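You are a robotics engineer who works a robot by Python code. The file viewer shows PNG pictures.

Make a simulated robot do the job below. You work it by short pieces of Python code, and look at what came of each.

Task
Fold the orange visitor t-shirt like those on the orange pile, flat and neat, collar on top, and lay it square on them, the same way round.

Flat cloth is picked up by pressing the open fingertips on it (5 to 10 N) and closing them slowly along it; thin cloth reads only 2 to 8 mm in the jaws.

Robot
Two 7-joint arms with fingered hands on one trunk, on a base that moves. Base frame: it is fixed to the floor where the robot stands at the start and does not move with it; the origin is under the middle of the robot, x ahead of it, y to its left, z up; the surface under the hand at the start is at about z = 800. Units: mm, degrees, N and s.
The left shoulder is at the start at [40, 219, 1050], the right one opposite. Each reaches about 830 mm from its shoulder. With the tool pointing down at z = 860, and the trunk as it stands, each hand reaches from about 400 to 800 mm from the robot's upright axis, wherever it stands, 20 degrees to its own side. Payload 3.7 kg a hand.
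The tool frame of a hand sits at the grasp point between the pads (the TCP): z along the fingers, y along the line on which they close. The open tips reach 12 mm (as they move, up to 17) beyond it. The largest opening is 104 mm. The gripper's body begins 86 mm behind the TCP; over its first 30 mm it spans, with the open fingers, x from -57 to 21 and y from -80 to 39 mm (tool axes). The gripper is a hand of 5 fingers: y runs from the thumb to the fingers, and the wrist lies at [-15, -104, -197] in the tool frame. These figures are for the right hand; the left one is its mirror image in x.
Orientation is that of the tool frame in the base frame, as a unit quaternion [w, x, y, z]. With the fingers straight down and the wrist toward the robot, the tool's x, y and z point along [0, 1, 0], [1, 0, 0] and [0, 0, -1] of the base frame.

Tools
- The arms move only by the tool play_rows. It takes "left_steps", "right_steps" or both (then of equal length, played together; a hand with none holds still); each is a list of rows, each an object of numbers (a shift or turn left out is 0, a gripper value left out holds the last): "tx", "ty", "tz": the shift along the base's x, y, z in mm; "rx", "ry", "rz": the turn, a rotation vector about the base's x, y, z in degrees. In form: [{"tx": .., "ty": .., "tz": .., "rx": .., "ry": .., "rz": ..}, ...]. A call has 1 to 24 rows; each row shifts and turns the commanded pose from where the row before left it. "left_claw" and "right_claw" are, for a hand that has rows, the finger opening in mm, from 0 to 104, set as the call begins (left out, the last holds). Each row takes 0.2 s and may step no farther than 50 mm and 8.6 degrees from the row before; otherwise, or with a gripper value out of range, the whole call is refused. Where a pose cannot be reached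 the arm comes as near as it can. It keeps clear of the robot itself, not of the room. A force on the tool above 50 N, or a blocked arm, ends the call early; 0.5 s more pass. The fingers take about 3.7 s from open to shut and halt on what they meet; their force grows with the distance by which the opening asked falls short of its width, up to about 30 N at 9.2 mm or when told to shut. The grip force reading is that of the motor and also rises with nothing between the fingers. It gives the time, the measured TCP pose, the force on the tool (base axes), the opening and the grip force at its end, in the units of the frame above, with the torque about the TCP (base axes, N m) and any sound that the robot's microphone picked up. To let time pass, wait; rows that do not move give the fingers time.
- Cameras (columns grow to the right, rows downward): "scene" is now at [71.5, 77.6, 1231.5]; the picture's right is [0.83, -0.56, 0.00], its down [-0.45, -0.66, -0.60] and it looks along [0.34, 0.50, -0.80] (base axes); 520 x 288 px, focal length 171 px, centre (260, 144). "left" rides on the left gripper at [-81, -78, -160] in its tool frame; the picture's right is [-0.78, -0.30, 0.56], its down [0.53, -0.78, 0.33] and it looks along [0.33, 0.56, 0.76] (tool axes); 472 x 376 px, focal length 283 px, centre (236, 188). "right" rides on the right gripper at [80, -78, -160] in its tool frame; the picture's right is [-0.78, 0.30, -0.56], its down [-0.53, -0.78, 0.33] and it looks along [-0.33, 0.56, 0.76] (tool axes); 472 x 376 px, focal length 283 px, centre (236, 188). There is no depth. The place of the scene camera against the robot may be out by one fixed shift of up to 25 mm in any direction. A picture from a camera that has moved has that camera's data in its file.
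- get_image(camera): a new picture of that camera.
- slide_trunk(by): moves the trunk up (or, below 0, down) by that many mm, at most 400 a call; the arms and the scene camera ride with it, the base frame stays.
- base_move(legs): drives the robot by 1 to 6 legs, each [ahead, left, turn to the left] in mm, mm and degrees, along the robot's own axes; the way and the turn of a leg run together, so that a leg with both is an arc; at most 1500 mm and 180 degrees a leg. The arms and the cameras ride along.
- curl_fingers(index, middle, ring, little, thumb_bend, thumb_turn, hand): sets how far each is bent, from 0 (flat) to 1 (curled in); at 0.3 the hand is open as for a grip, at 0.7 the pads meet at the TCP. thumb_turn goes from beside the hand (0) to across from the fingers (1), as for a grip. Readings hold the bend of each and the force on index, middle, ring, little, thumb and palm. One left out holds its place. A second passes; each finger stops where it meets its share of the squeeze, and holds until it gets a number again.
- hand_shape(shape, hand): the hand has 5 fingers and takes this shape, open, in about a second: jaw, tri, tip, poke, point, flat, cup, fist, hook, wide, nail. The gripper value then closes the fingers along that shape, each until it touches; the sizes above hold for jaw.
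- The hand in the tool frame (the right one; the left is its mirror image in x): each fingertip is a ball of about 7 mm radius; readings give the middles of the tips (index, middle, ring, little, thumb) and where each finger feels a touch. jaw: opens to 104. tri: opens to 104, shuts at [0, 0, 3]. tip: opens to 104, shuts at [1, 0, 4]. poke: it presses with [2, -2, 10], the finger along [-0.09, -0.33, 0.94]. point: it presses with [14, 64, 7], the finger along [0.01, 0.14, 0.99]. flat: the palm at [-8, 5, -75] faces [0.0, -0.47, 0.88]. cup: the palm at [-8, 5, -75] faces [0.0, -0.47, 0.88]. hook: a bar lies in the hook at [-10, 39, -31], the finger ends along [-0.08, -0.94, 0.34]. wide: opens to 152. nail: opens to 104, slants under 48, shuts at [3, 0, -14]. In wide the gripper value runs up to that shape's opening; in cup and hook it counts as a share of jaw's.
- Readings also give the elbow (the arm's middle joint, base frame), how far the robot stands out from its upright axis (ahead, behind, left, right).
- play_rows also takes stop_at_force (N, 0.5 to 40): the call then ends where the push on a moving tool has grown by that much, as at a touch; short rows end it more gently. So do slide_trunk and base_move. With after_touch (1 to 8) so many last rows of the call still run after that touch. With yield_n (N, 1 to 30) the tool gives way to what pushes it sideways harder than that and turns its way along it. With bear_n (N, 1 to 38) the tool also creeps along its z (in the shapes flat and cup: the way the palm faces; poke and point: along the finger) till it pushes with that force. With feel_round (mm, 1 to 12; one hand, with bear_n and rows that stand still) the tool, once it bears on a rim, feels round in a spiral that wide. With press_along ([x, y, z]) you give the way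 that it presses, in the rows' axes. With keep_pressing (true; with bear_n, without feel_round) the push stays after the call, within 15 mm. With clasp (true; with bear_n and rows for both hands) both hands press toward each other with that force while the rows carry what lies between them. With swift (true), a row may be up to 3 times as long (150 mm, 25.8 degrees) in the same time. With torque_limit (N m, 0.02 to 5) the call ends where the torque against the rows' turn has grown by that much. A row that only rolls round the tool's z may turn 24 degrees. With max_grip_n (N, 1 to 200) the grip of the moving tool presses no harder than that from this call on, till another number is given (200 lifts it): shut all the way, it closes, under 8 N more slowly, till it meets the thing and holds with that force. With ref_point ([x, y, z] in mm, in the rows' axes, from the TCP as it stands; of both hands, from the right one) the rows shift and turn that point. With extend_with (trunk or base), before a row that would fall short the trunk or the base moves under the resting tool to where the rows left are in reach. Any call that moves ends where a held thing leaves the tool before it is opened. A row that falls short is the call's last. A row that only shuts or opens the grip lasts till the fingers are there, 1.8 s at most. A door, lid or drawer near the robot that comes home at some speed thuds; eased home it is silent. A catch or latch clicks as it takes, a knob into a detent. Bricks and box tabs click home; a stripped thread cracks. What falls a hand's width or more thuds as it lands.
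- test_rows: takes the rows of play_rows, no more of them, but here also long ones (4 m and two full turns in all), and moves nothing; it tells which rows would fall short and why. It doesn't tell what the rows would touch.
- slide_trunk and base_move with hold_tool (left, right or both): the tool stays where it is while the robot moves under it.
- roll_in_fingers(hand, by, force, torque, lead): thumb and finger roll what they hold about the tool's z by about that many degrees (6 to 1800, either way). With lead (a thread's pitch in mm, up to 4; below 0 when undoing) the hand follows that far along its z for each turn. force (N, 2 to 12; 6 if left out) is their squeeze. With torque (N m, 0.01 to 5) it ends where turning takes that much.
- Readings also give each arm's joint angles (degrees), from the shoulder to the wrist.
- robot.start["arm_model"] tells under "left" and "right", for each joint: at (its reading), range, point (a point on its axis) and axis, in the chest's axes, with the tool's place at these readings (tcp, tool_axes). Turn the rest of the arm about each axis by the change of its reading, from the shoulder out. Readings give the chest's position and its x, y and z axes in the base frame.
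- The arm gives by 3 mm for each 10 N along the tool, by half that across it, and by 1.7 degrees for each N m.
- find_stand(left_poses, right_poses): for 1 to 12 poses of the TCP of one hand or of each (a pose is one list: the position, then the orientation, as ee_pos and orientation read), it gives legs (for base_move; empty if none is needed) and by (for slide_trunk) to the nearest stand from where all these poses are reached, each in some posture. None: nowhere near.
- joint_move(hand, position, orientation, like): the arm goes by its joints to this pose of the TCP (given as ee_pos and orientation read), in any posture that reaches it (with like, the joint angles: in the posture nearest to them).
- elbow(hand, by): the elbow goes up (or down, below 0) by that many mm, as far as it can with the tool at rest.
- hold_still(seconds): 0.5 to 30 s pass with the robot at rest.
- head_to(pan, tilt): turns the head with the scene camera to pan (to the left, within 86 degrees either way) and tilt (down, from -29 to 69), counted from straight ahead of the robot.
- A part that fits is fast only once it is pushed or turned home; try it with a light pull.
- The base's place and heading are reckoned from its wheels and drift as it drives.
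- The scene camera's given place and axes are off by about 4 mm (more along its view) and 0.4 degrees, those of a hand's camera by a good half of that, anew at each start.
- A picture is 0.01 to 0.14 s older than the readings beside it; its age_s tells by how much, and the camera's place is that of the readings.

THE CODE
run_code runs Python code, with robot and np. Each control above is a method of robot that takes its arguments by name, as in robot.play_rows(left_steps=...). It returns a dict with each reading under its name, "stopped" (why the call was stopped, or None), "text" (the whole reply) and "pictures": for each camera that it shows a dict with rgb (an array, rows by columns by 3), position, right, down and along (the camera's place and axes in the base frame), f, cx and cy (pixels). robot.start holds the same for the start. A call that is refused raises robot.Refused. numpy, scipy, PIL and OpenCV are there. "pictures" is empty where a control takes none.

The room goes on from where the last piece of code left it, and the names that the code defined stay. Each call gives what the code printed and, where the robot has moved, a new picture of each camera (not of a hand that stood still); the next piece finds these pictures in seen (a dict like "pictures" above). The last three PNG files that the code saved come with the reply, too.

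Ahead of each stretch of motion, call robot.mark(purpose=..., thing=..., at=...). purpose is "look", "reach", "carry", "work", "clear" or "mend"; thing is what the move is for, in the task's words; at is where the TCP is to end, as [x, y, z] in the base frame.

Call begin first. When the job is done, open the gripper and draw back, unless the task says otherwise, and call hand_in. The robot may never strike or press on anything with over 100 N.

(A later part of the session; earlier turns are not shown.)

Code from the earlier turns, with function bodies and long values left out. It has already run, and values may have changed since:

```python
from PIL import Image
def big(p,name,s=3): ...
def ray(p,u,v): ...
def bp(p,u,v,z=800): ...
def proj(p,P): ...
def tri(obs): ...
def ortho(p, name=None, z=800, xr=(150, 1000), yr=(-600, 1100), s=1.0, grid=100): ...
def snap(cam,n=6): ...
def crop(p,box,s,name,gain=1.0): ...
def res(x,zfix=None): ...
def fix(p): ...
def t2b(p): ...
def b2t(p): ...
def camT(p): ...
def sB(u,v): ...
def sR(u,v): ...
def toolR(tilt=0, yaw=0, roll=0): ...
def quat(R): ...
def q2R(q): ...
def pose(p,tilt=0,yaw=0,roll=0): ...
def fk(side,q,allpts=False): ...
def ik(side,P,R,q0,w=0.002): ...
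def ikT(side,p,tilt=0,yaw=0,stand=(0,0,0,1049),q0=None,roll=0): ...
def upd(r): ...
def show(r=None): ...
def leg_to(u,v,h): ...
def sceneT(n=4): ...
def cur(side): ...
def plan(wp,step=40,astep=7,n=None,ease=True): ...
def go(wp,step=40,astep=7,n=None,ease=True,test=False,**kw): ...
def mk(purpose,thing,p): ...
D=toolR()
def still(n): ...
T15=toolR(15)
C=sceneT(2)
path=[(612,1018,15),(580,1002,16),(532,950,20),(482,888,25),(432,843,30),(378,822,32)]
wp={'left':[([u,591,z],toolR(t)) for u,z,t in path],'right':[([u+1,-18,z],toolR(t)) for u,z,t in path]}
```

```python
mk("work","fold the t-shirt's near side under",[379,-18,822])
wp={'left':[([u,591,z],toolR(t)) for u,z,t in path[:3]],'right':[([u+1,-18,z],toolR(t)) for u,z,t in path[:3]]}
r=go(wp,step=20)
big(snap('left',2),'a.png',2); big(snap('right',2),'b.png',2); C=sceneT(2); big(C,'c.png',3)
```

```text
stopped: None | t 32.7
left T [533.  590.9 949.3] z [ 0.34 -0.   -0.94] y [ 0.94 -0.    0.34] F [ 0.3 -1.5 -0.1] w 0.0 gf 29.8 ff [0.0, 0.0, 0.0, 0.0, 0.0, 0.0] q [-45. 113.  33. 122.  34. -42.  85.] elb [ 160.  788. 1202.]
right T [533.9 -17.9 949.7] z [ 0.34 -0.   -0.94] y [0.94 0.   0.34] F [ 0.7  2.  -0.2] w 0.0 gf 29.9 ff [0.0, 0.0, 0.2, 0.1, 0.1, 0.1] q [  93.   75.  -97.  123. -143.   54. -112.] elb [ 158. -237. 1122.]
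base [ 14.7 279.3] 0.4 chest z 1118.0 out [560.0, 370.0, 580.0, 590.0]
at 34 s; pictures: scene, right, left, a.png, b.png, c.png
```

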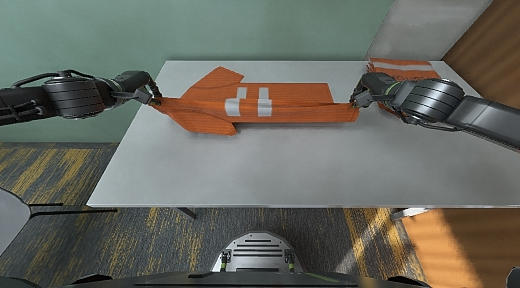

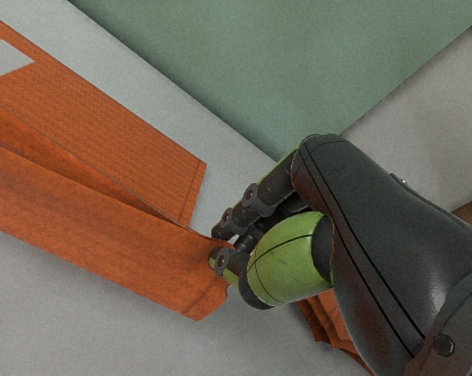

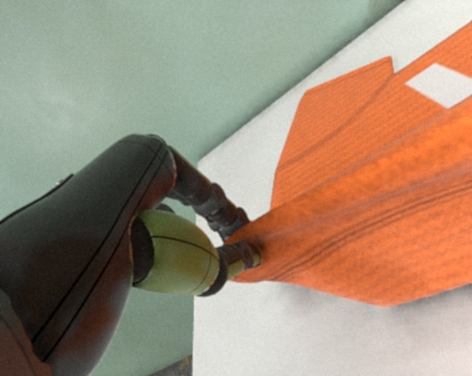

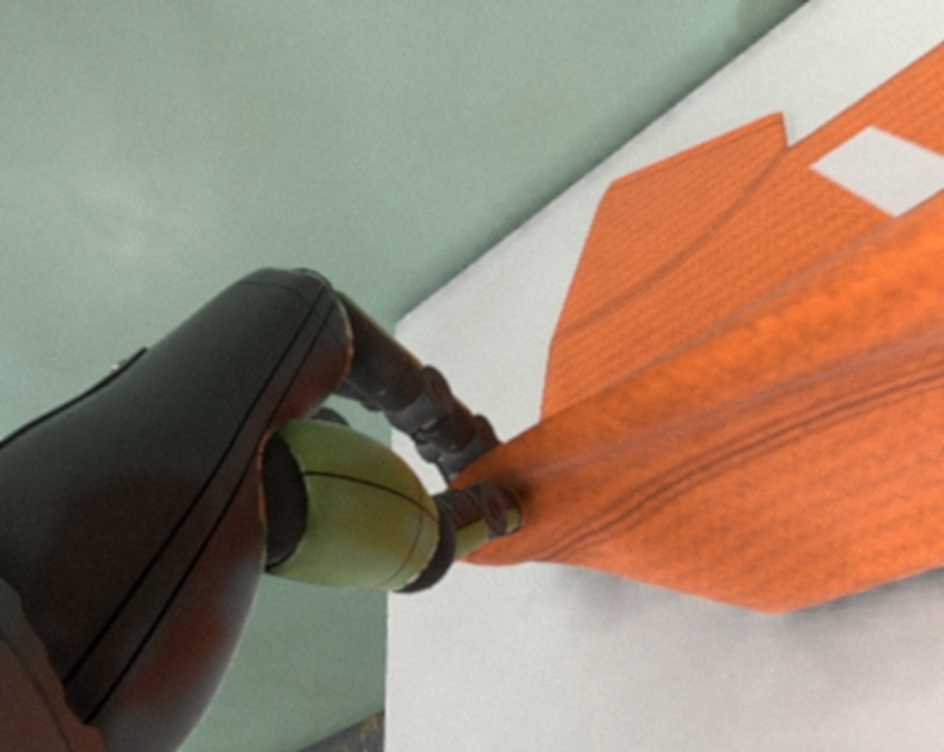

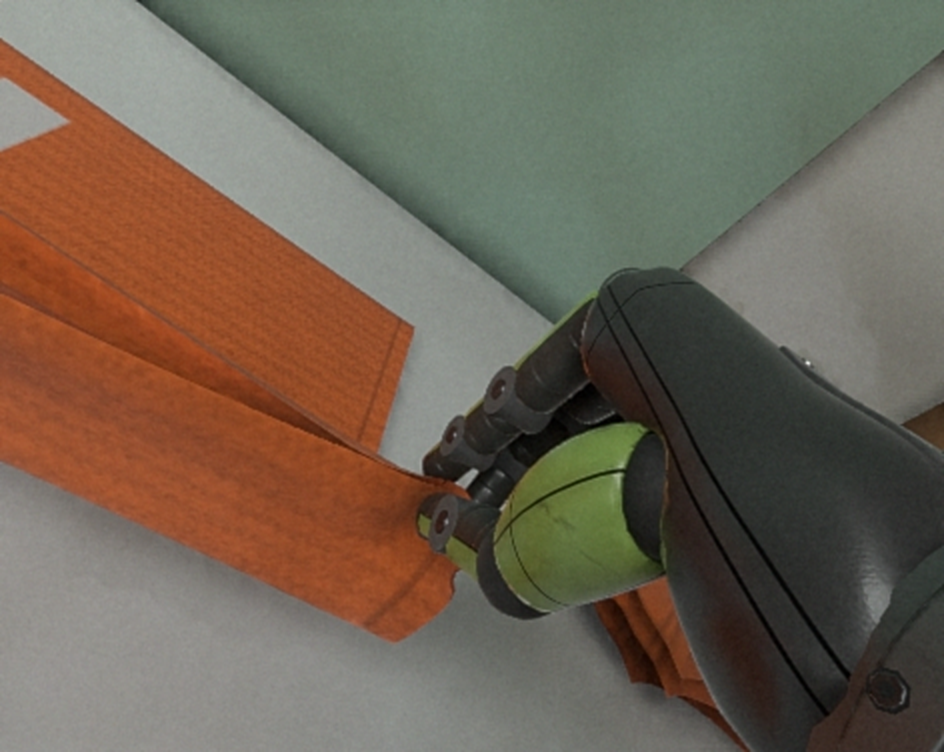

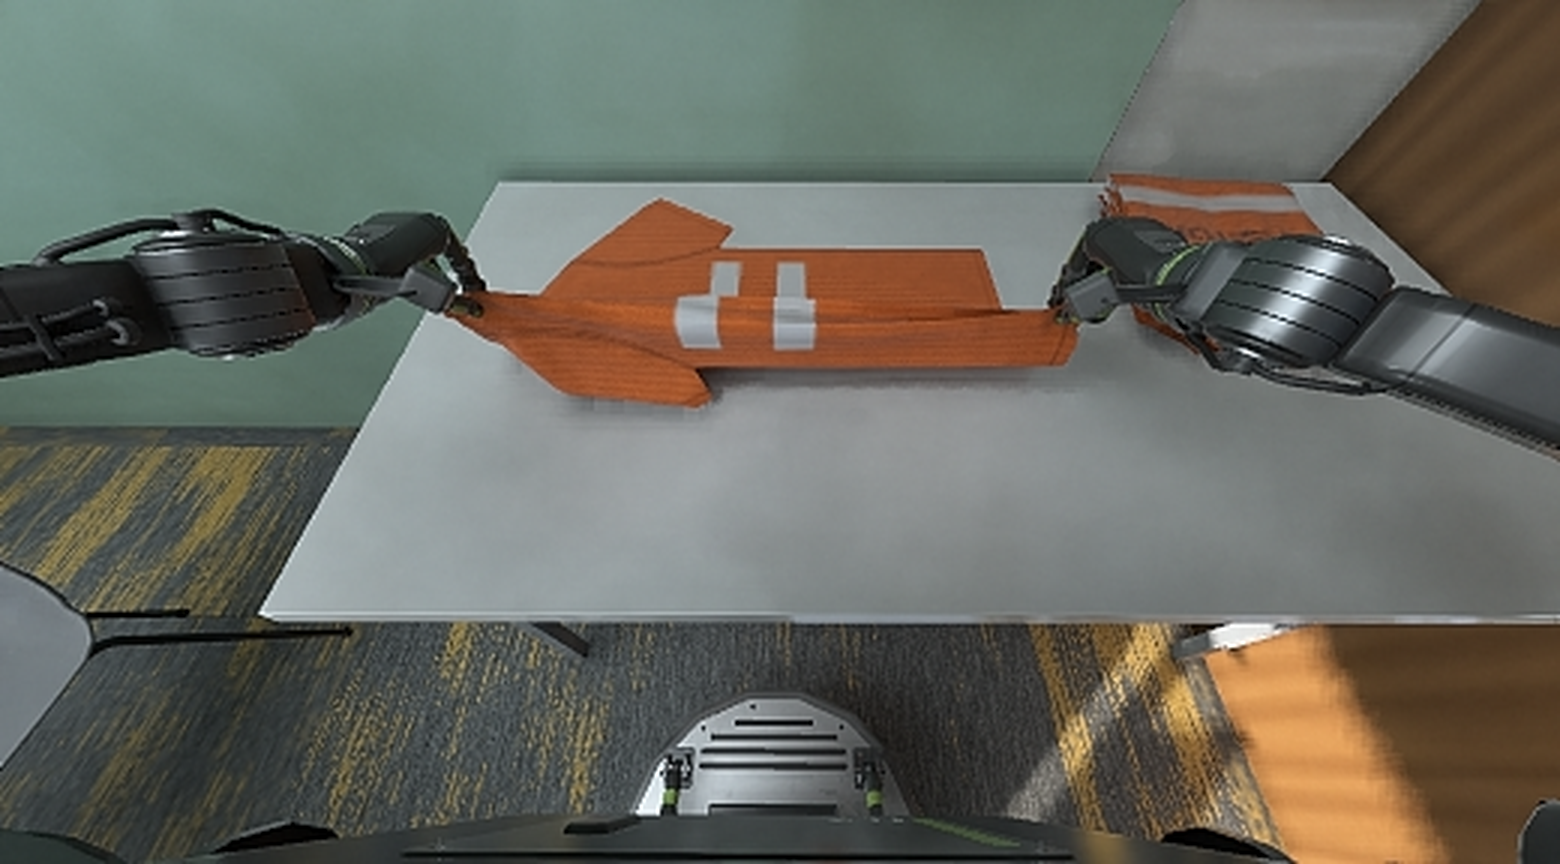

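```python
path2=[(497,897,24),(460,868,28),(418,840,31),(372,822,32)]
wp={'left':[([u,591,z],toolR(t)) for u,z,t in path2],'right':[([u+1,-18,z],toolR(t)) for u,z,t in path2]}
r=go(wp,step=20)
big(snap('left',2),'a.png',2); big(snap('right',2),'b.png',2); C=sceneT(2); big(C,'c.png',3)
```

```text
stopped: None | t 41.6
left T [371.2 592.  822.3] z [ 0.53 -0.   -0.85] y [0.85 0.   0.53] F [-0.  -1.6  0. ] w 0.0 gf 29.9 ff [0.1, 0.1, 0.1, 0.0, 0.0, 0.0] q [-61.  97.   2. 140. -43. -63. 122.] elb [  95.  816. 1122.]
right T [371.  -17.3 823.4] z [ 0.53  0.   -0.85] y [0.85 0.   0.53] F [1.  2.3 1.2] w 0.0 gf 30.1 ff [0.0, 0.1, 0.1, 0.1, 0.0, 0.0] q [ -38.   23.   16.  141. -164.   36. -167.] elb [-108.  -65.  879.]
base [ 14.7 279.3] 0.4 chest z 1119.9 out [390.0, 370.0, 610.0, 410.0]
at 42 s; pictures: scene, right, left, a.png, b.png, c.png
```

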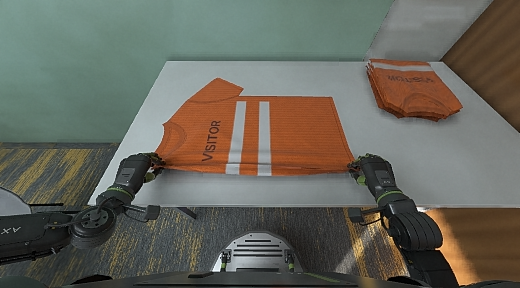

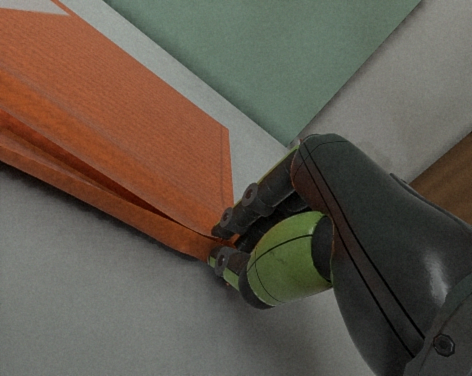

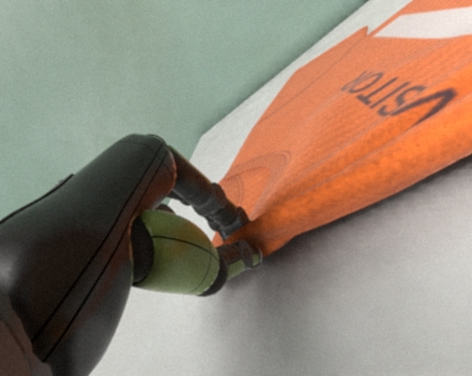

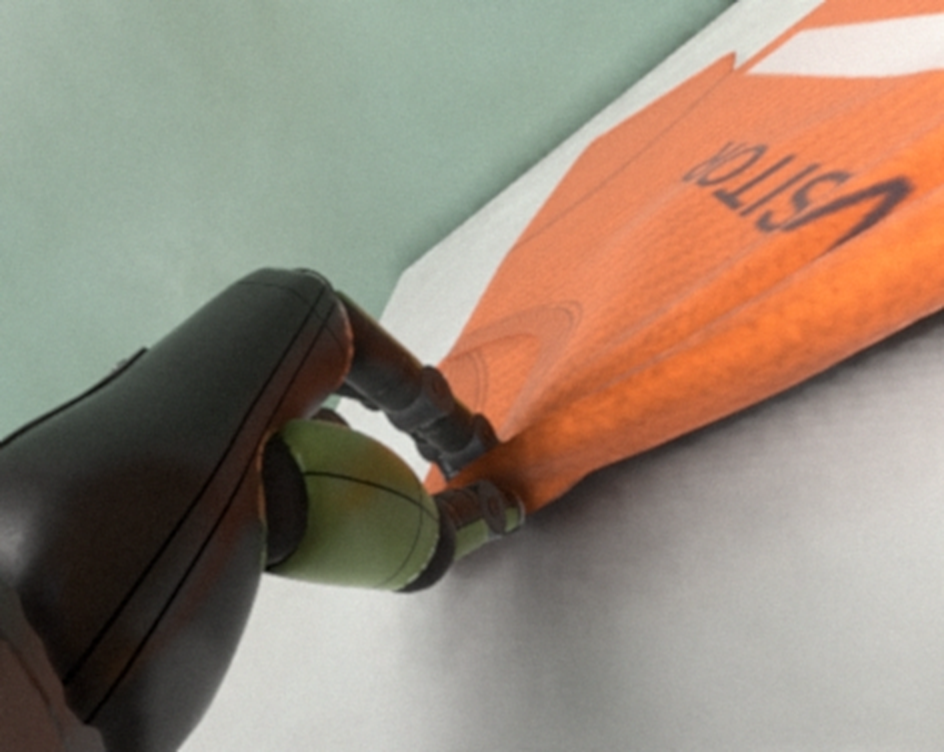

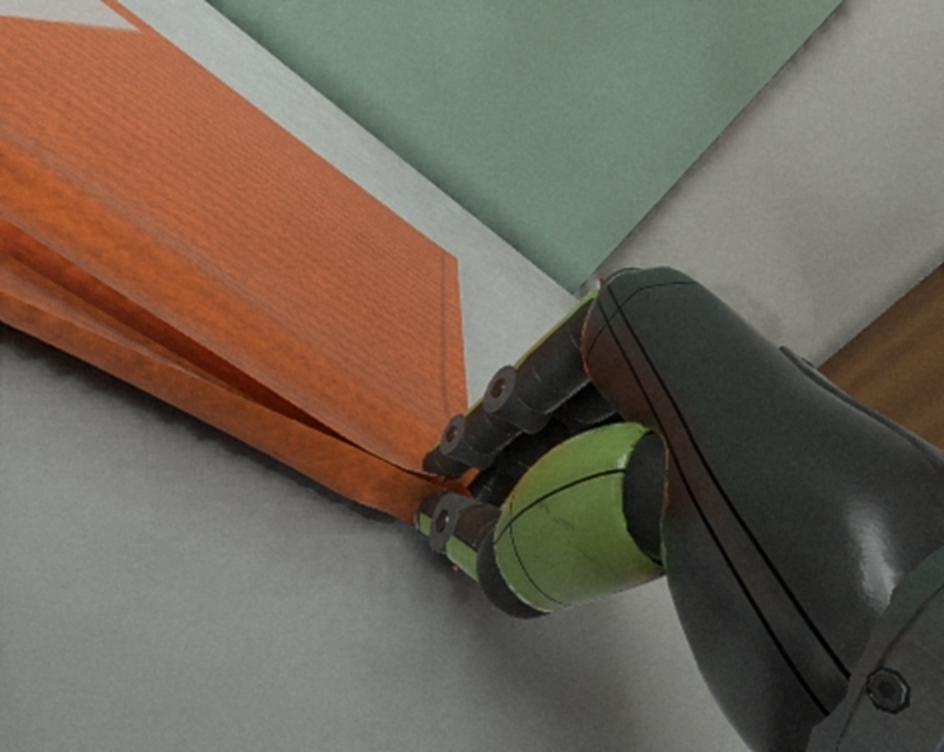

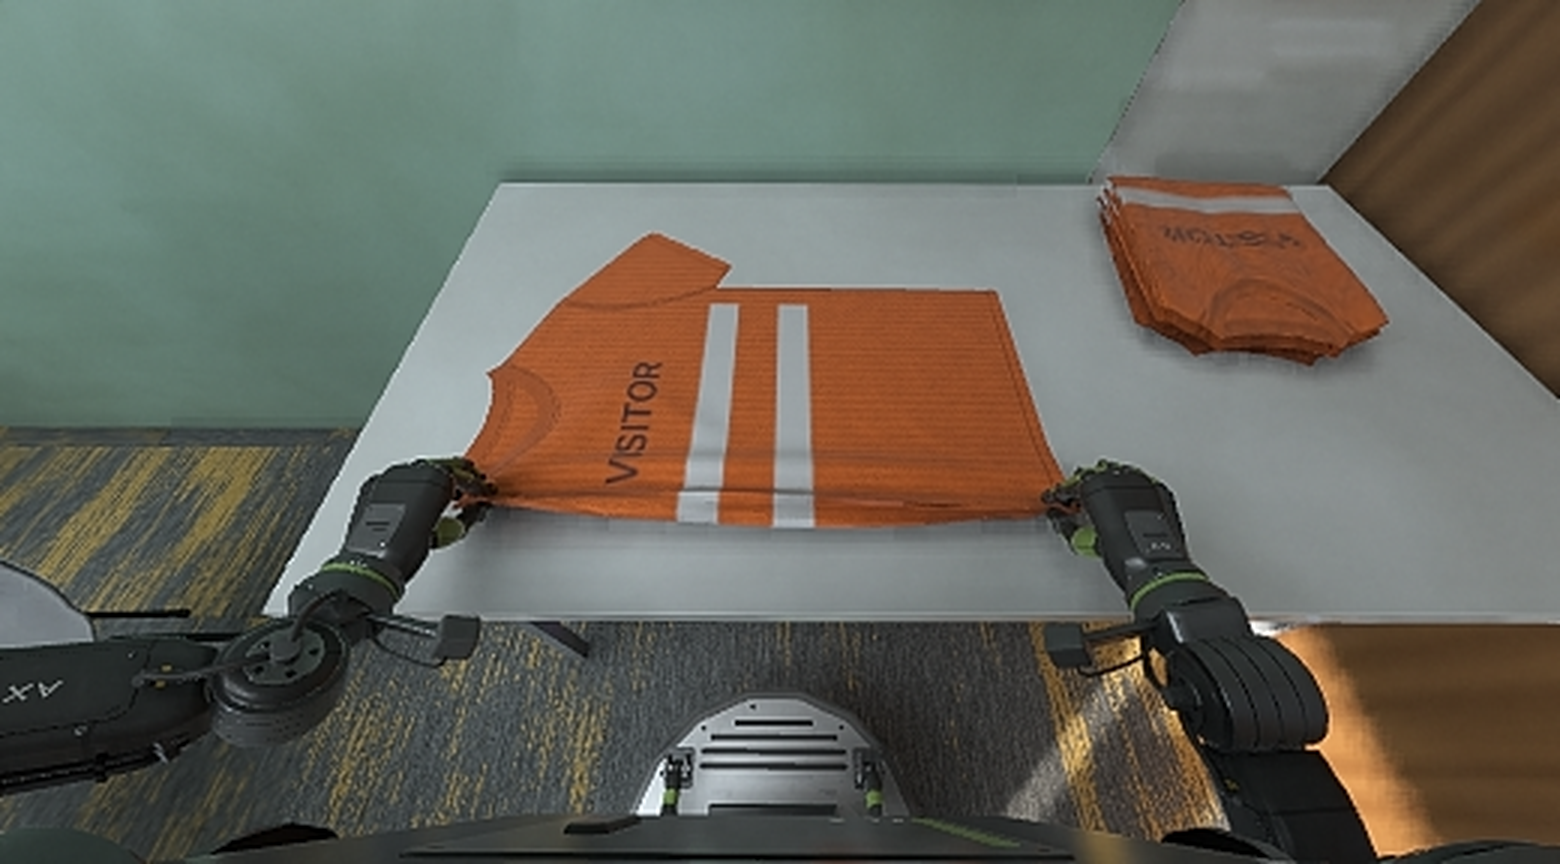

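```python
mk("clear","orange visitor t-shirt, near fold",[345,-40,880])
wp={'left':[([371,588,829],toolR(32))],'right':[([371,-14,829],toolR(32))]}
r=go(wp,n=6,ease=False,left_claw=40,right_claw=40)
wp={'left':[([352,603,838],toolR(29)),([350,615,885],toolR(15))],'right':[([352,-30,838],toolR(29)),([350,-42,885],toolR(15))]}
r=go(wp,step=18,left_claw=56,right_claw=56)
big(snap('left',2),'a.png',2); big(snap('right',2),'b.png',2); C=sceneT(4); big(C,'c.png',3)
```

```text
stopped: None | t 43.9
left T [371.1 588.3 828.5] z [ 0.53 -0.   -0.85] y [0.85 0.   0.53] F [-0.1  0.1 -0.1] w 42.2 gf 0.0 ff [0.1, 0.0, 0.0, 0.0, 0.1, 0.0] q [-57.  98.  -1. 141. -42. -64. 121.] elb [  96.  816. 1125.]
right T [372.3 -15.4 827. ] z [ 0.53  0.   -0.85] y [0.85 0.   0.53] F [0.6 0.6 0.2] w 39.9 gf 0.1 ff [0.0, 0.0, 0.0, 0.1, 0.0, 0.0] q [ -37.   22.   17.  142. -163.   38. -168.] elb [-105.  -60.  873.]
base [ 14.7 279.3] 0.4 chest z 1118.6 out [400.0, 370.0, 610.0, 410.0]
stopped: None | t 44.9
left T [353.1 600.8 835.5] z [ 0.49  0.   -0.87] y [0.87 0.   0.49] F [ 0.3 -0.1  0.3] w 54.5 gf 0.1 ff [0.1, 0.0, 0.0, 0.1, 0.0, 0.0] q [-40. 106. -24. 144. -43. -67. 129.] elb [ 117.  809. 1170.]
right T [356.7 -26.5 833.3] z [ 0.5   0.   -0.87] y [ 0.87 -0.01  0.5 ] F [0.8 0.8 0.3] w 55.1 gf 0.1 ff [0.0, 0.1, 0.0, 0.0, 0.0, 0.1] q [ -40.   24.   21.  144. -160.   39. -166.] elb [-117.  -75.  890.]
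base [ 14.8 279.3] 0.4 chest z 1119.3 out [390.0, 370.0, 600.0, 420.0]
at 45 s; pictures: scene, right, left, a.png, b.png, c.png
```

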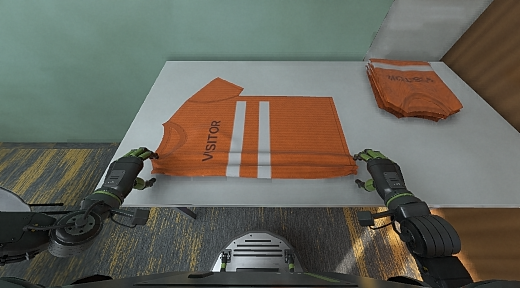

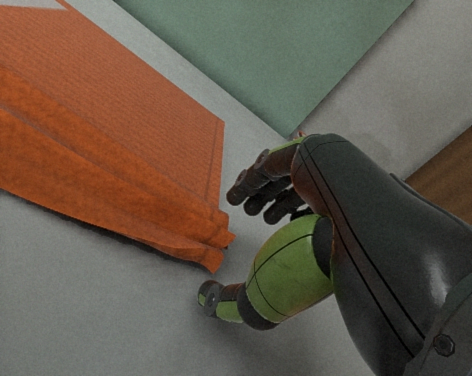

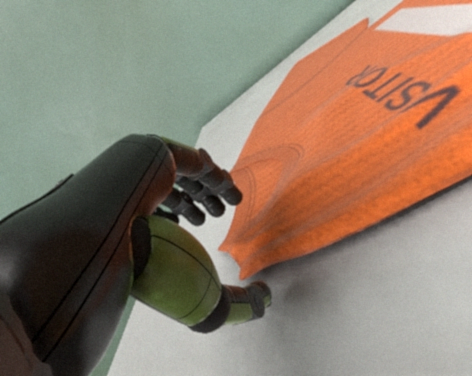

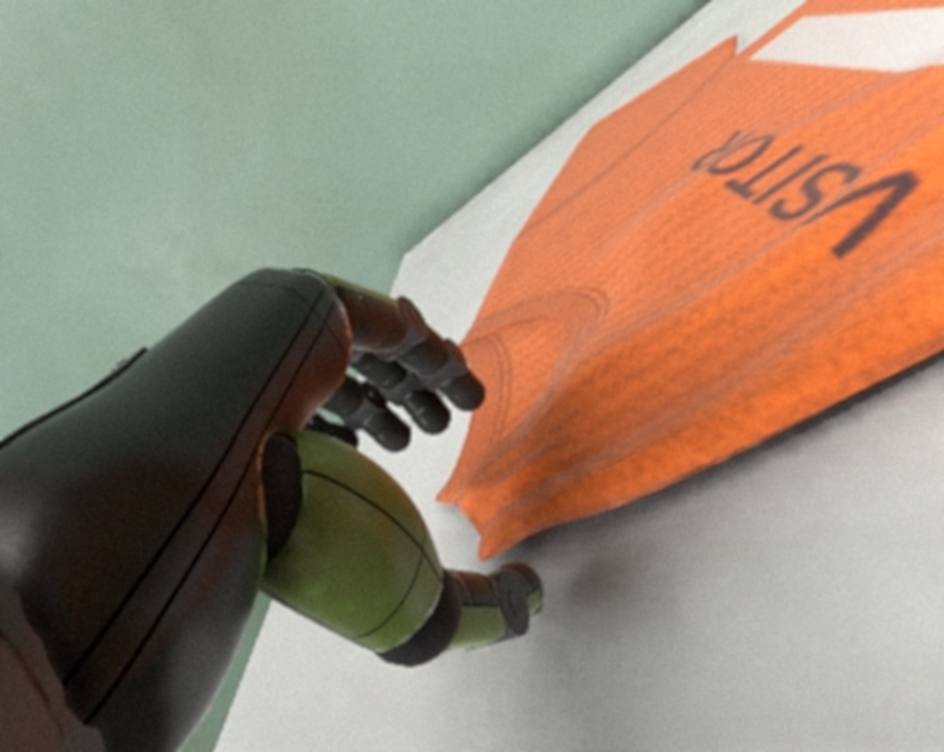

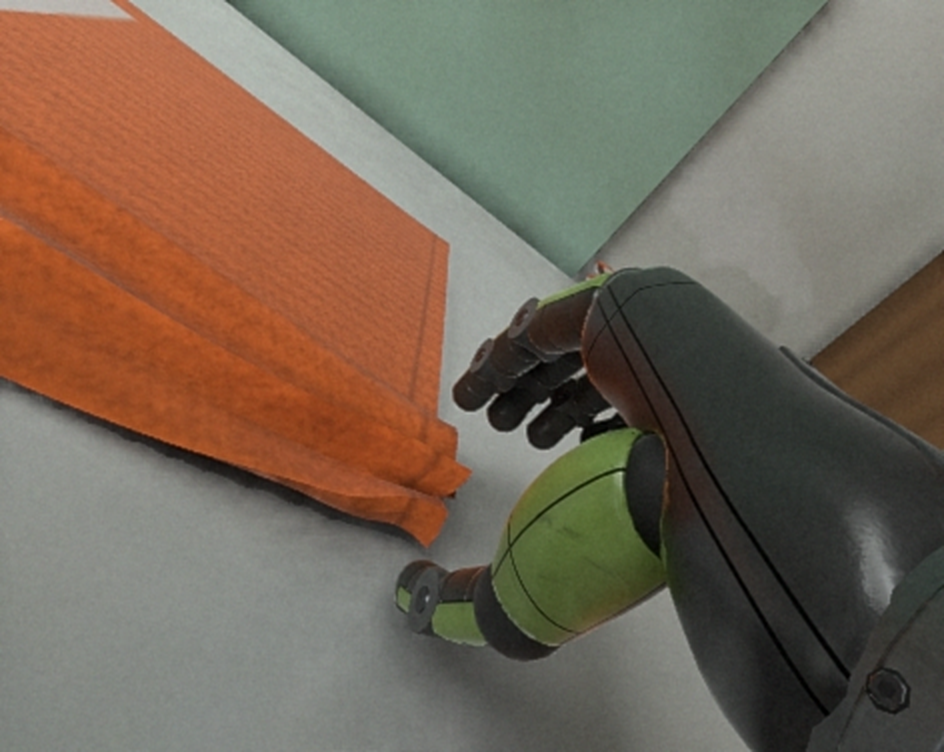

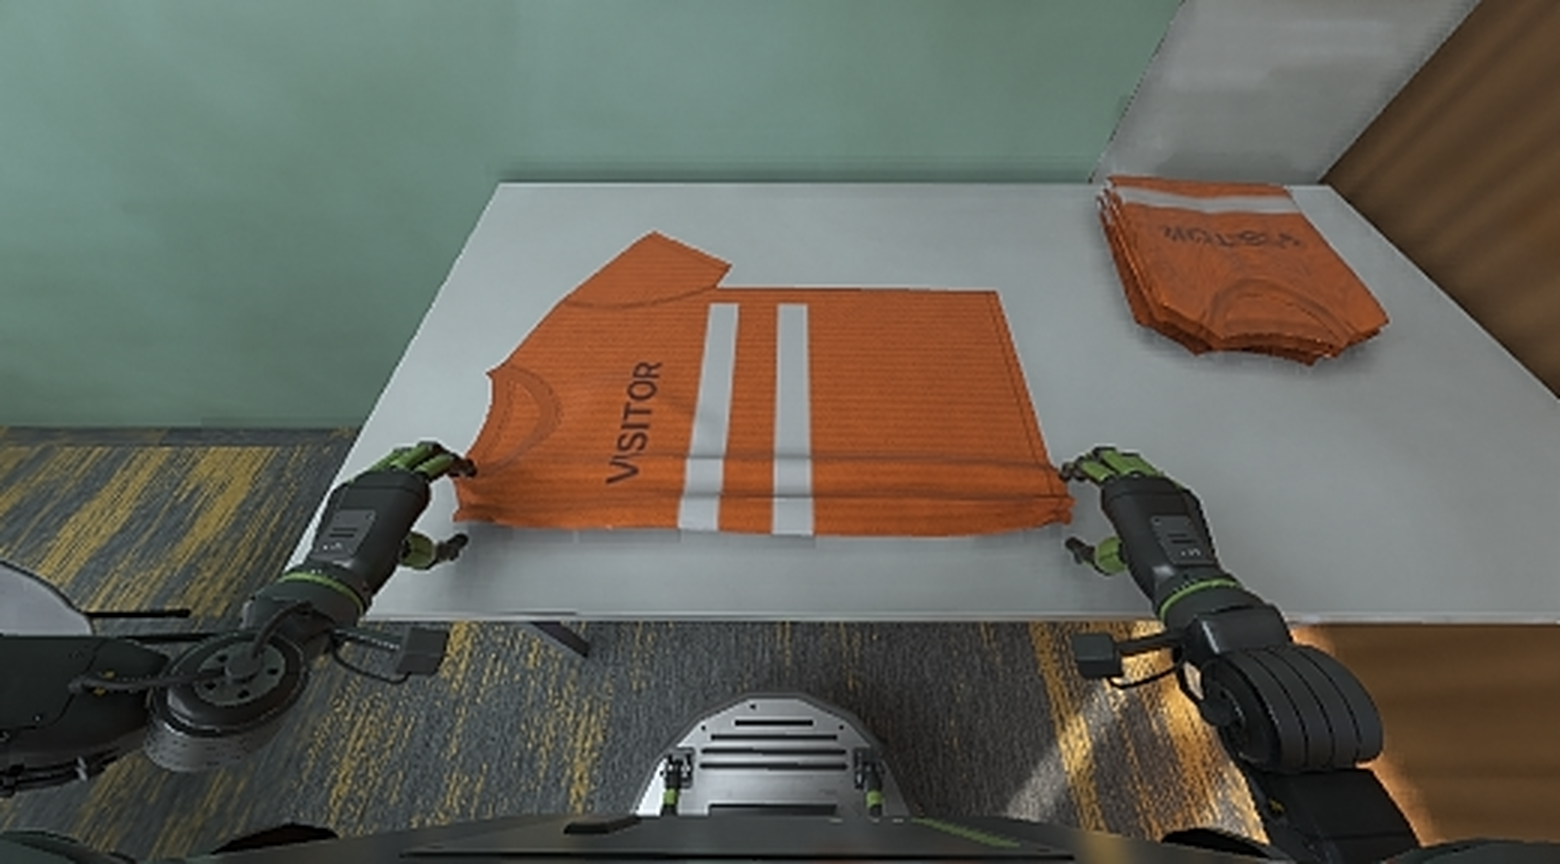

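```python
print(r['text'][-900:])
C=sceneT(8)
ortho(C,'a.png',z=806,xr=(250,950),yr=(-150,750),s=1.6,grid=50)
R4=camT(snap('right',8)); L4=camT(snap('left',8))
crop(R4,(100,110,280,300),6,'b.png',1.7)
crop(L4,(190,130,400,310),6,'c.png',1.0)
```

```text
right_shape: jaw
right_bend: [0.49, 0.48, 0.49, 0.49, 0.5, 1.0]
right_finger forces: [0.0, 0.1, 0.0, 0.0, 0.0, 0.1]
right_fingertips: [[6.4, 34.7, 3.9], [-10.6, 34.3, 4.2], [-26.7, 34.1, -0.1], [-42.0, 38.7, -11.8], [-0.2, -35.6, 2.5]]
right_joint angles: [-40.4, 24.4, 20.8, 143.8, -159.8, 39.4, -166.3]
right_elbow: [-87.0, -108.0, 890.0]
right hand out of reach, approached as far as the arm can: row 2 (row 2: joint 4 at its end (1 is at the shoulder); short by 5.0 mm and 1.0 degrees)
left joints allow a turn about the tool's z of: [130.0, 0.0]
right joints allow a turn about the tool's z of: [0.0, -30.0]
trunk travel left (down, up): [-357.0, 115.0]
robot x, y, heading: [-75.1, 269.4, 19.0]
stands out: [390.0, 370.0, 600.0, 420.0]
chest position: [-78.6, 271.9, 1119.3]
chest axes: [[0.9466, 0.3225, 0.0009], [-0.3225, 0.9466, -0.0007], [-0.001, 0.0004, 1.0]]
head pan, tilt: [-0.1, 55.9]
at 45 s; pictures: a.png, b.png, c.png
```

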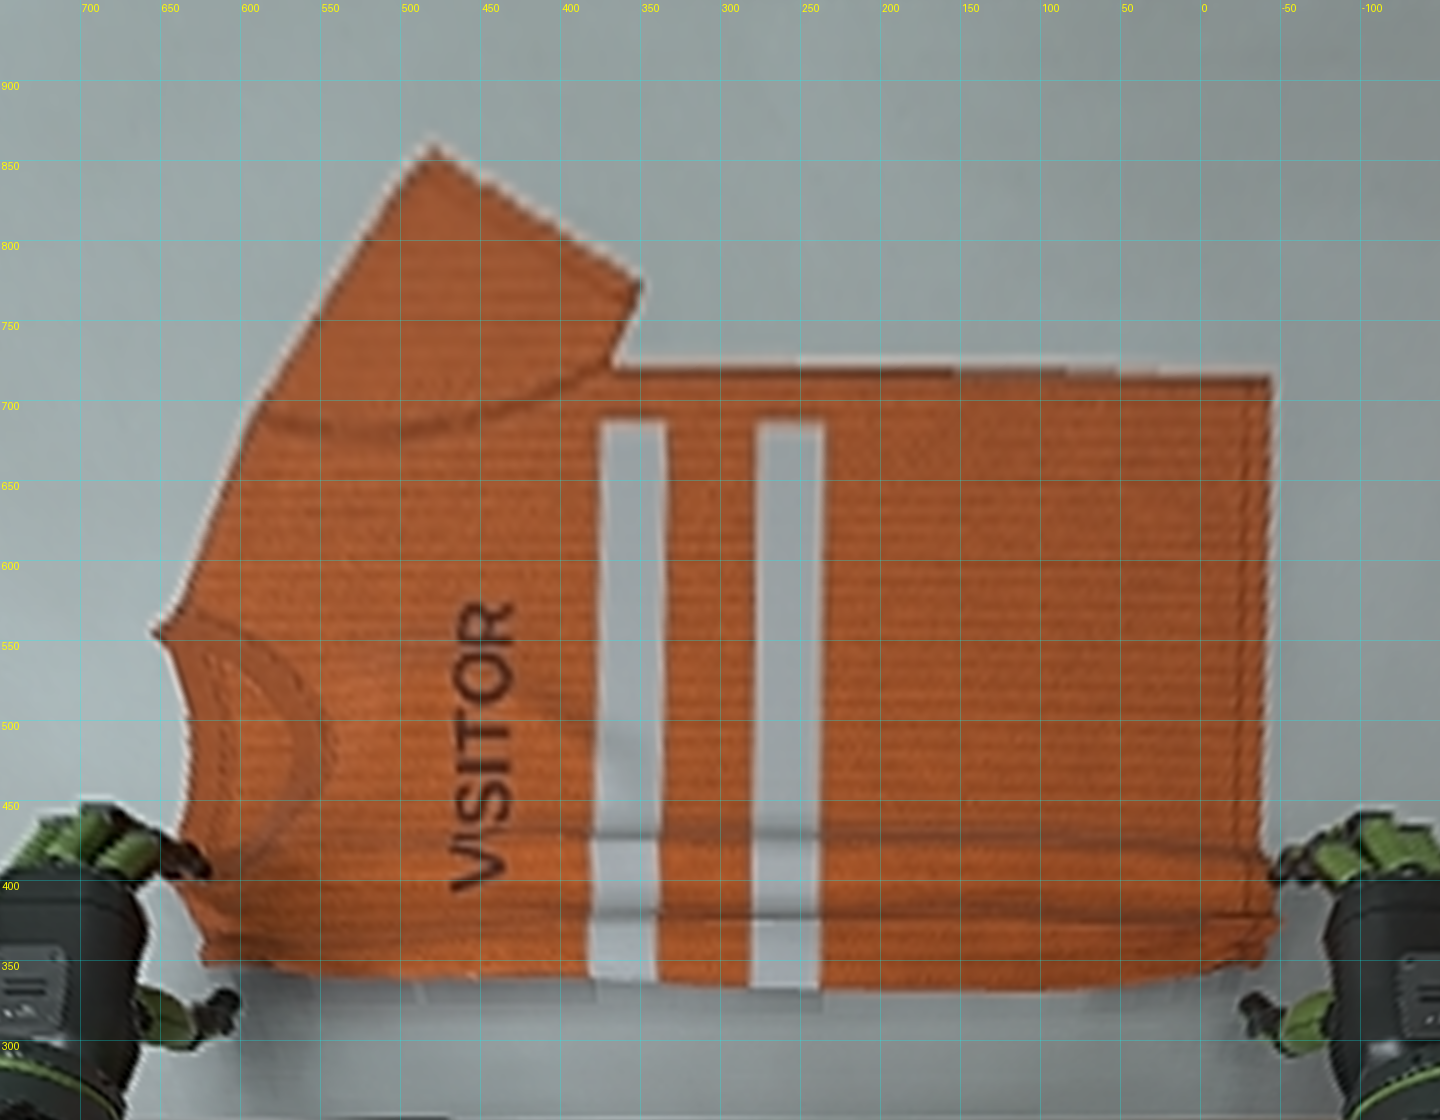

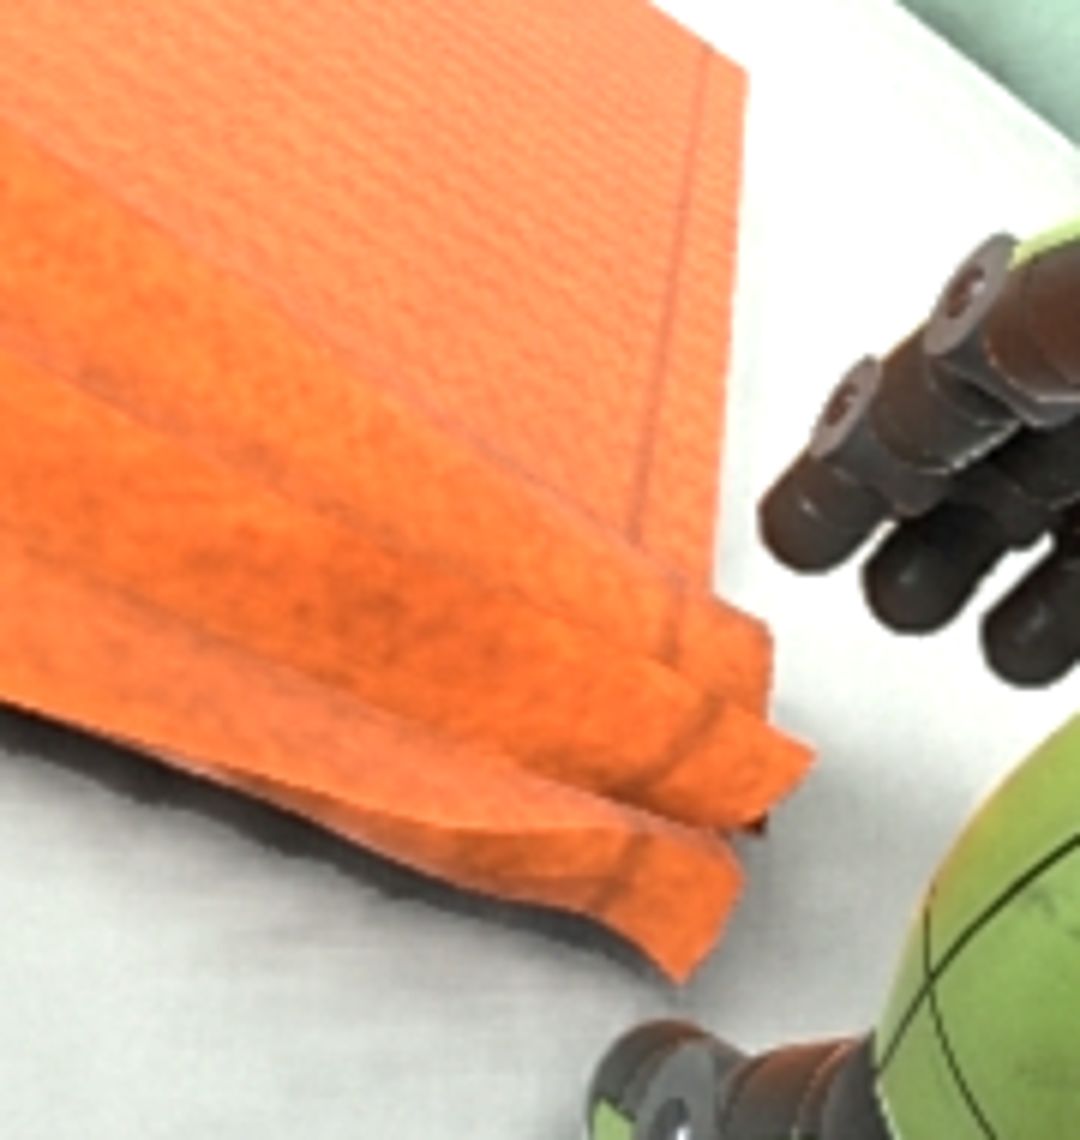

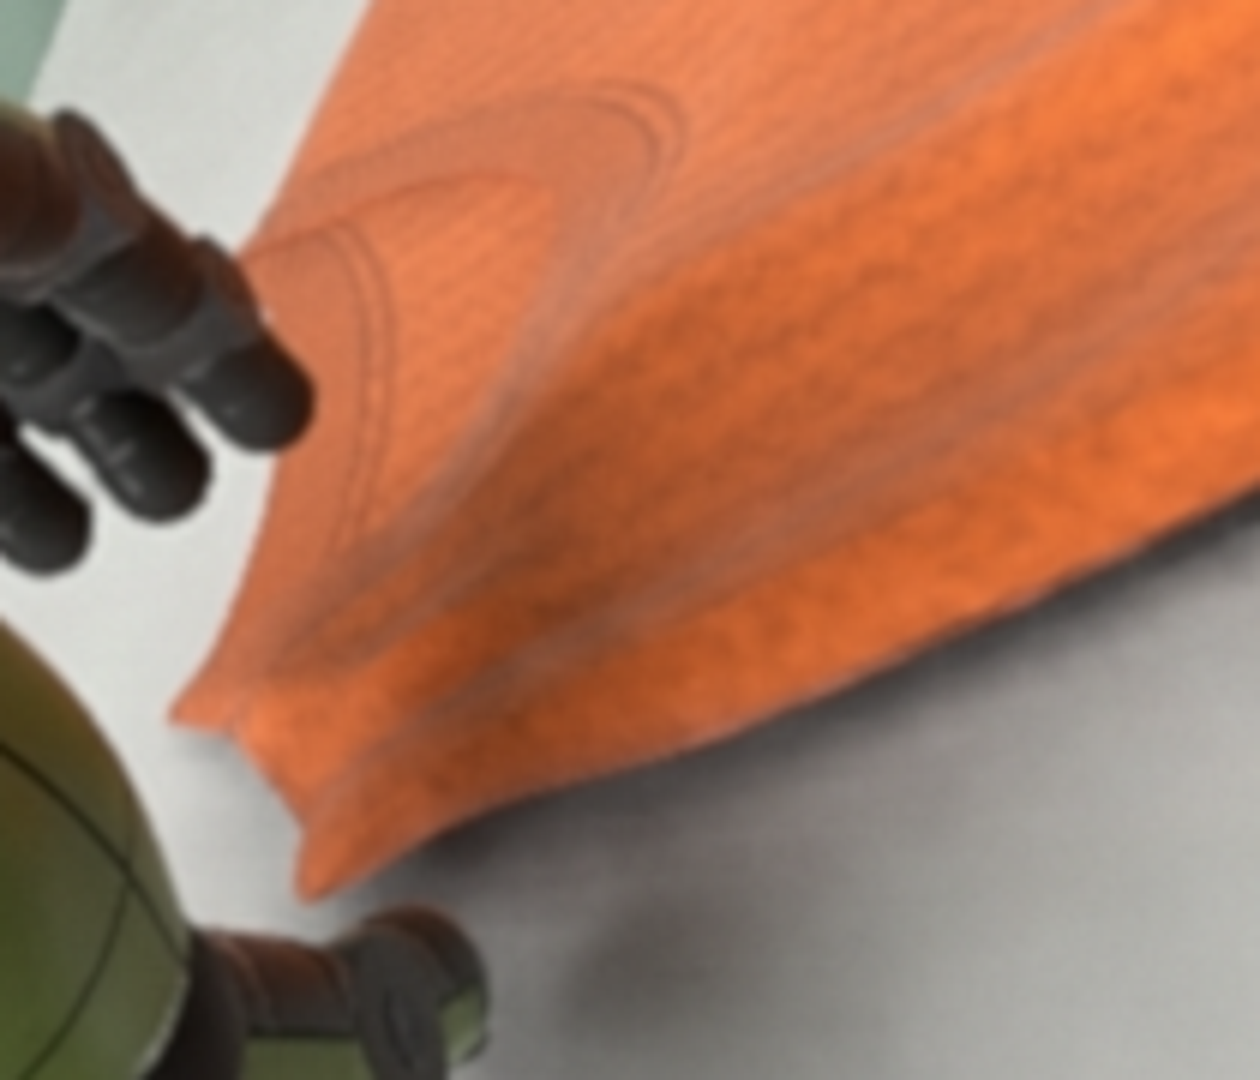

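```python
wp={'left':[([372,618,852],toolR(18)),([470,600,885],toolR(3)),([618,583,842],D)],
    'right':[([374,-44,850],toolR(18)),([470,-30,885],toolR(3)),([615,-15,842],D)]}
go(wp,step=35,test=True)
print(plan(wp,35)['left_steps'][:3])
```

```text
11 rows: every row is in reach
left fingertips at the last pose, as now bent (base frame): [[435.0, 755.0, 838.0], [429.0, 771.0, 838.0], [424.0, 786.0, 842.0], [423.0, 801.0, 854.0], [366.0, 739.0, 839.0]]
right fingertips at the last pose, as now bent (base frame): [[619.0, 199.0, 838.0], [624.0, 183.0, 838.0], [629.0, 167.0, 842.0], [637.0, 154.0, 854.0], [554.0, 170.0, 839.0]]
[{'tx': 0.292, 'ty': 7.378, 'tz': 4.186, 'rx': -0.999, 'ry': 2.9, 'rz': -0.091}, {'tx': 7.343, 'ty': 12.357, 'tz': 8.762, 'rx': -1.998, 'ry': 5.799, 'rz': -0.183}, {'tx': 16.61, 'ty': 5.288, 'tz': 10.355, 'rx': -1.671, 'ry': 4.905, 'rz': -0.07}]
at 45 s; pictures: scene
```

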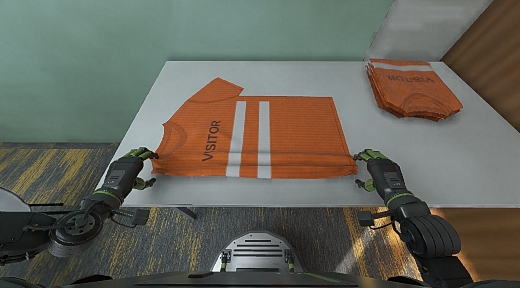

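```python
def go(wp,step=40,astep=7,n=None,ease=True,test=False,**kw):
    rows=plan(wp,step,astep,n,ease); N=len(next(iter(rows.values())))
    if test:
        print(N,'rows:',robot.test_rows(**{k:v[:24] for k,v in rows.items()})['text']); return
    for i in range(0,N,24):
        r=robot.play_rows(**{k:v[i:i+24] for k,v in rows.items()},**kw); upd(r)
        if r['stopped'] or 'out of reach' in r['text']: break
    show(r)
    for l in r['text'].split('\n'):
        if l.split(':')[0] not in r and 'allow a turn' not in l: print('>>',l)
    return r
mk("reach","orange visitor t-shirt, far fold line",[615,-15,812])
r=go({s:w[:2] for s,w in wp.items()},step=30,left_claw=50,right_claw=50)
```

```text
stopped: None | t 47.3
left T [470.9 600.1 884.9] z [ 0.05  0.   -1.  ] y [ 1.   -0.    0.05] F [0.1 0.1 0.1] w 50.2 gf 0.0 ff [0.1, 0.1, 0.0, 0.0, 0.1, 0.0] q [-34. 144.  -3. 123.  20. -21. 126.] elb [ 210.  690. 1322.]
right T [471.4 -30.2 884.3] z [ 0.05 -0.   -1.  ] y [1.   0.   0.05] F [0.1 0.2 0.1] w 50.2 gf 0.1 ff [0.0, 0.0, 0.1, 0.0, 0.0, 0.0] q [  19.   52.   -9.  124. -138.   86. -148.] elb [ 137. -186.  941.]
base [ 14.7 279.3] 0.4 chest z 1119.2 out [520.0, 370.0, 480.0, 550.0]
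at 47 s; pictures: scene, right, left
```

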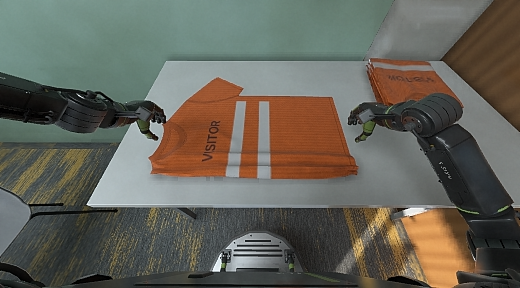

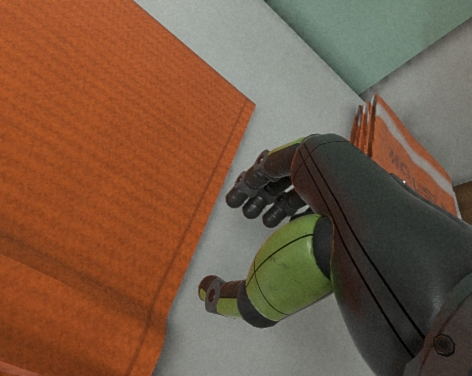

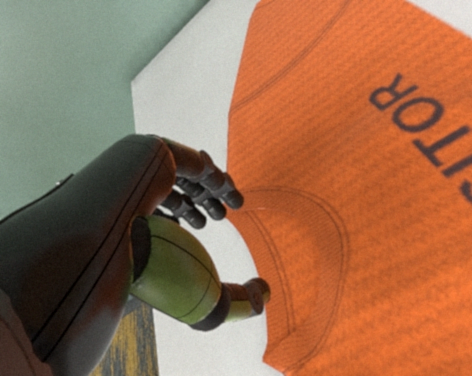

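```python
R5=camT(snap('right',4)); L5=camT(snap('left',4))
Ia=ortho(R5,None,z=803,xr=(300,800),yr=(-150,250),s=1.6,grid=50); Ib=ortho(L5,None,z=803,xr=(300,800),yr=(350,750),s=1.6,grid=50)
def side_by(ims,name):
    W=sum(i.width for i in ims); H=max(i.height for i in ims); I=Image.new('RGB',(W,H)); x=0
    for i in ims: I.paste(i,(x,0)); x+=i.width
    I.save(name)
side_by([Ib,Ia],'a.png')
r=go({'left':[([618,583,836],D)],'right':[([615,-15,836],D)]},step=35)
R5=camT(snap('right',4)); L5=camT(snap('left',4))
side_by([ortho(L5,None,z=803,xr=(400,900),yr=(350,750),s=1.6,grid=50),ortho(R5,None,z=803,xr=(400,900),yr=(-150,250),s=1.6,grid=50)],'b.png')
```

```text
stopped: None | t 49.1
left T [617.4 583.  836.3] z [ 0. -0. -1.] y [1. 0. 0.] F [ 0.2  0.  -0.1] w 50.2 gf 0.1 ff [0.0, 0.0, 0.0, 0.0, 0.0, 0.0] q [-63. 146.  24.  85.  78. -18.  66.] elb [ 300.  671. 1226.]
right T [613.8 -15.2 836.3] z [ 0. -0. -1.] y [1. 0. 0.] F [-0.1  0.3  0.2] w 50.2 gf 0.2 ff [0.1, 0.1, 0.0, 0.0, 0.0, 0.0] q [  47.   42.  -38.   87. -139.   72. -154.] elb [ 244. -140.  966.]
base [ 14.7 279.3] 0.4 chest z 1119.7 out [670.0, 370.0, 460.0, 500.0]
at 49 s; pictures: scene, right, left, a.png, b.png
```

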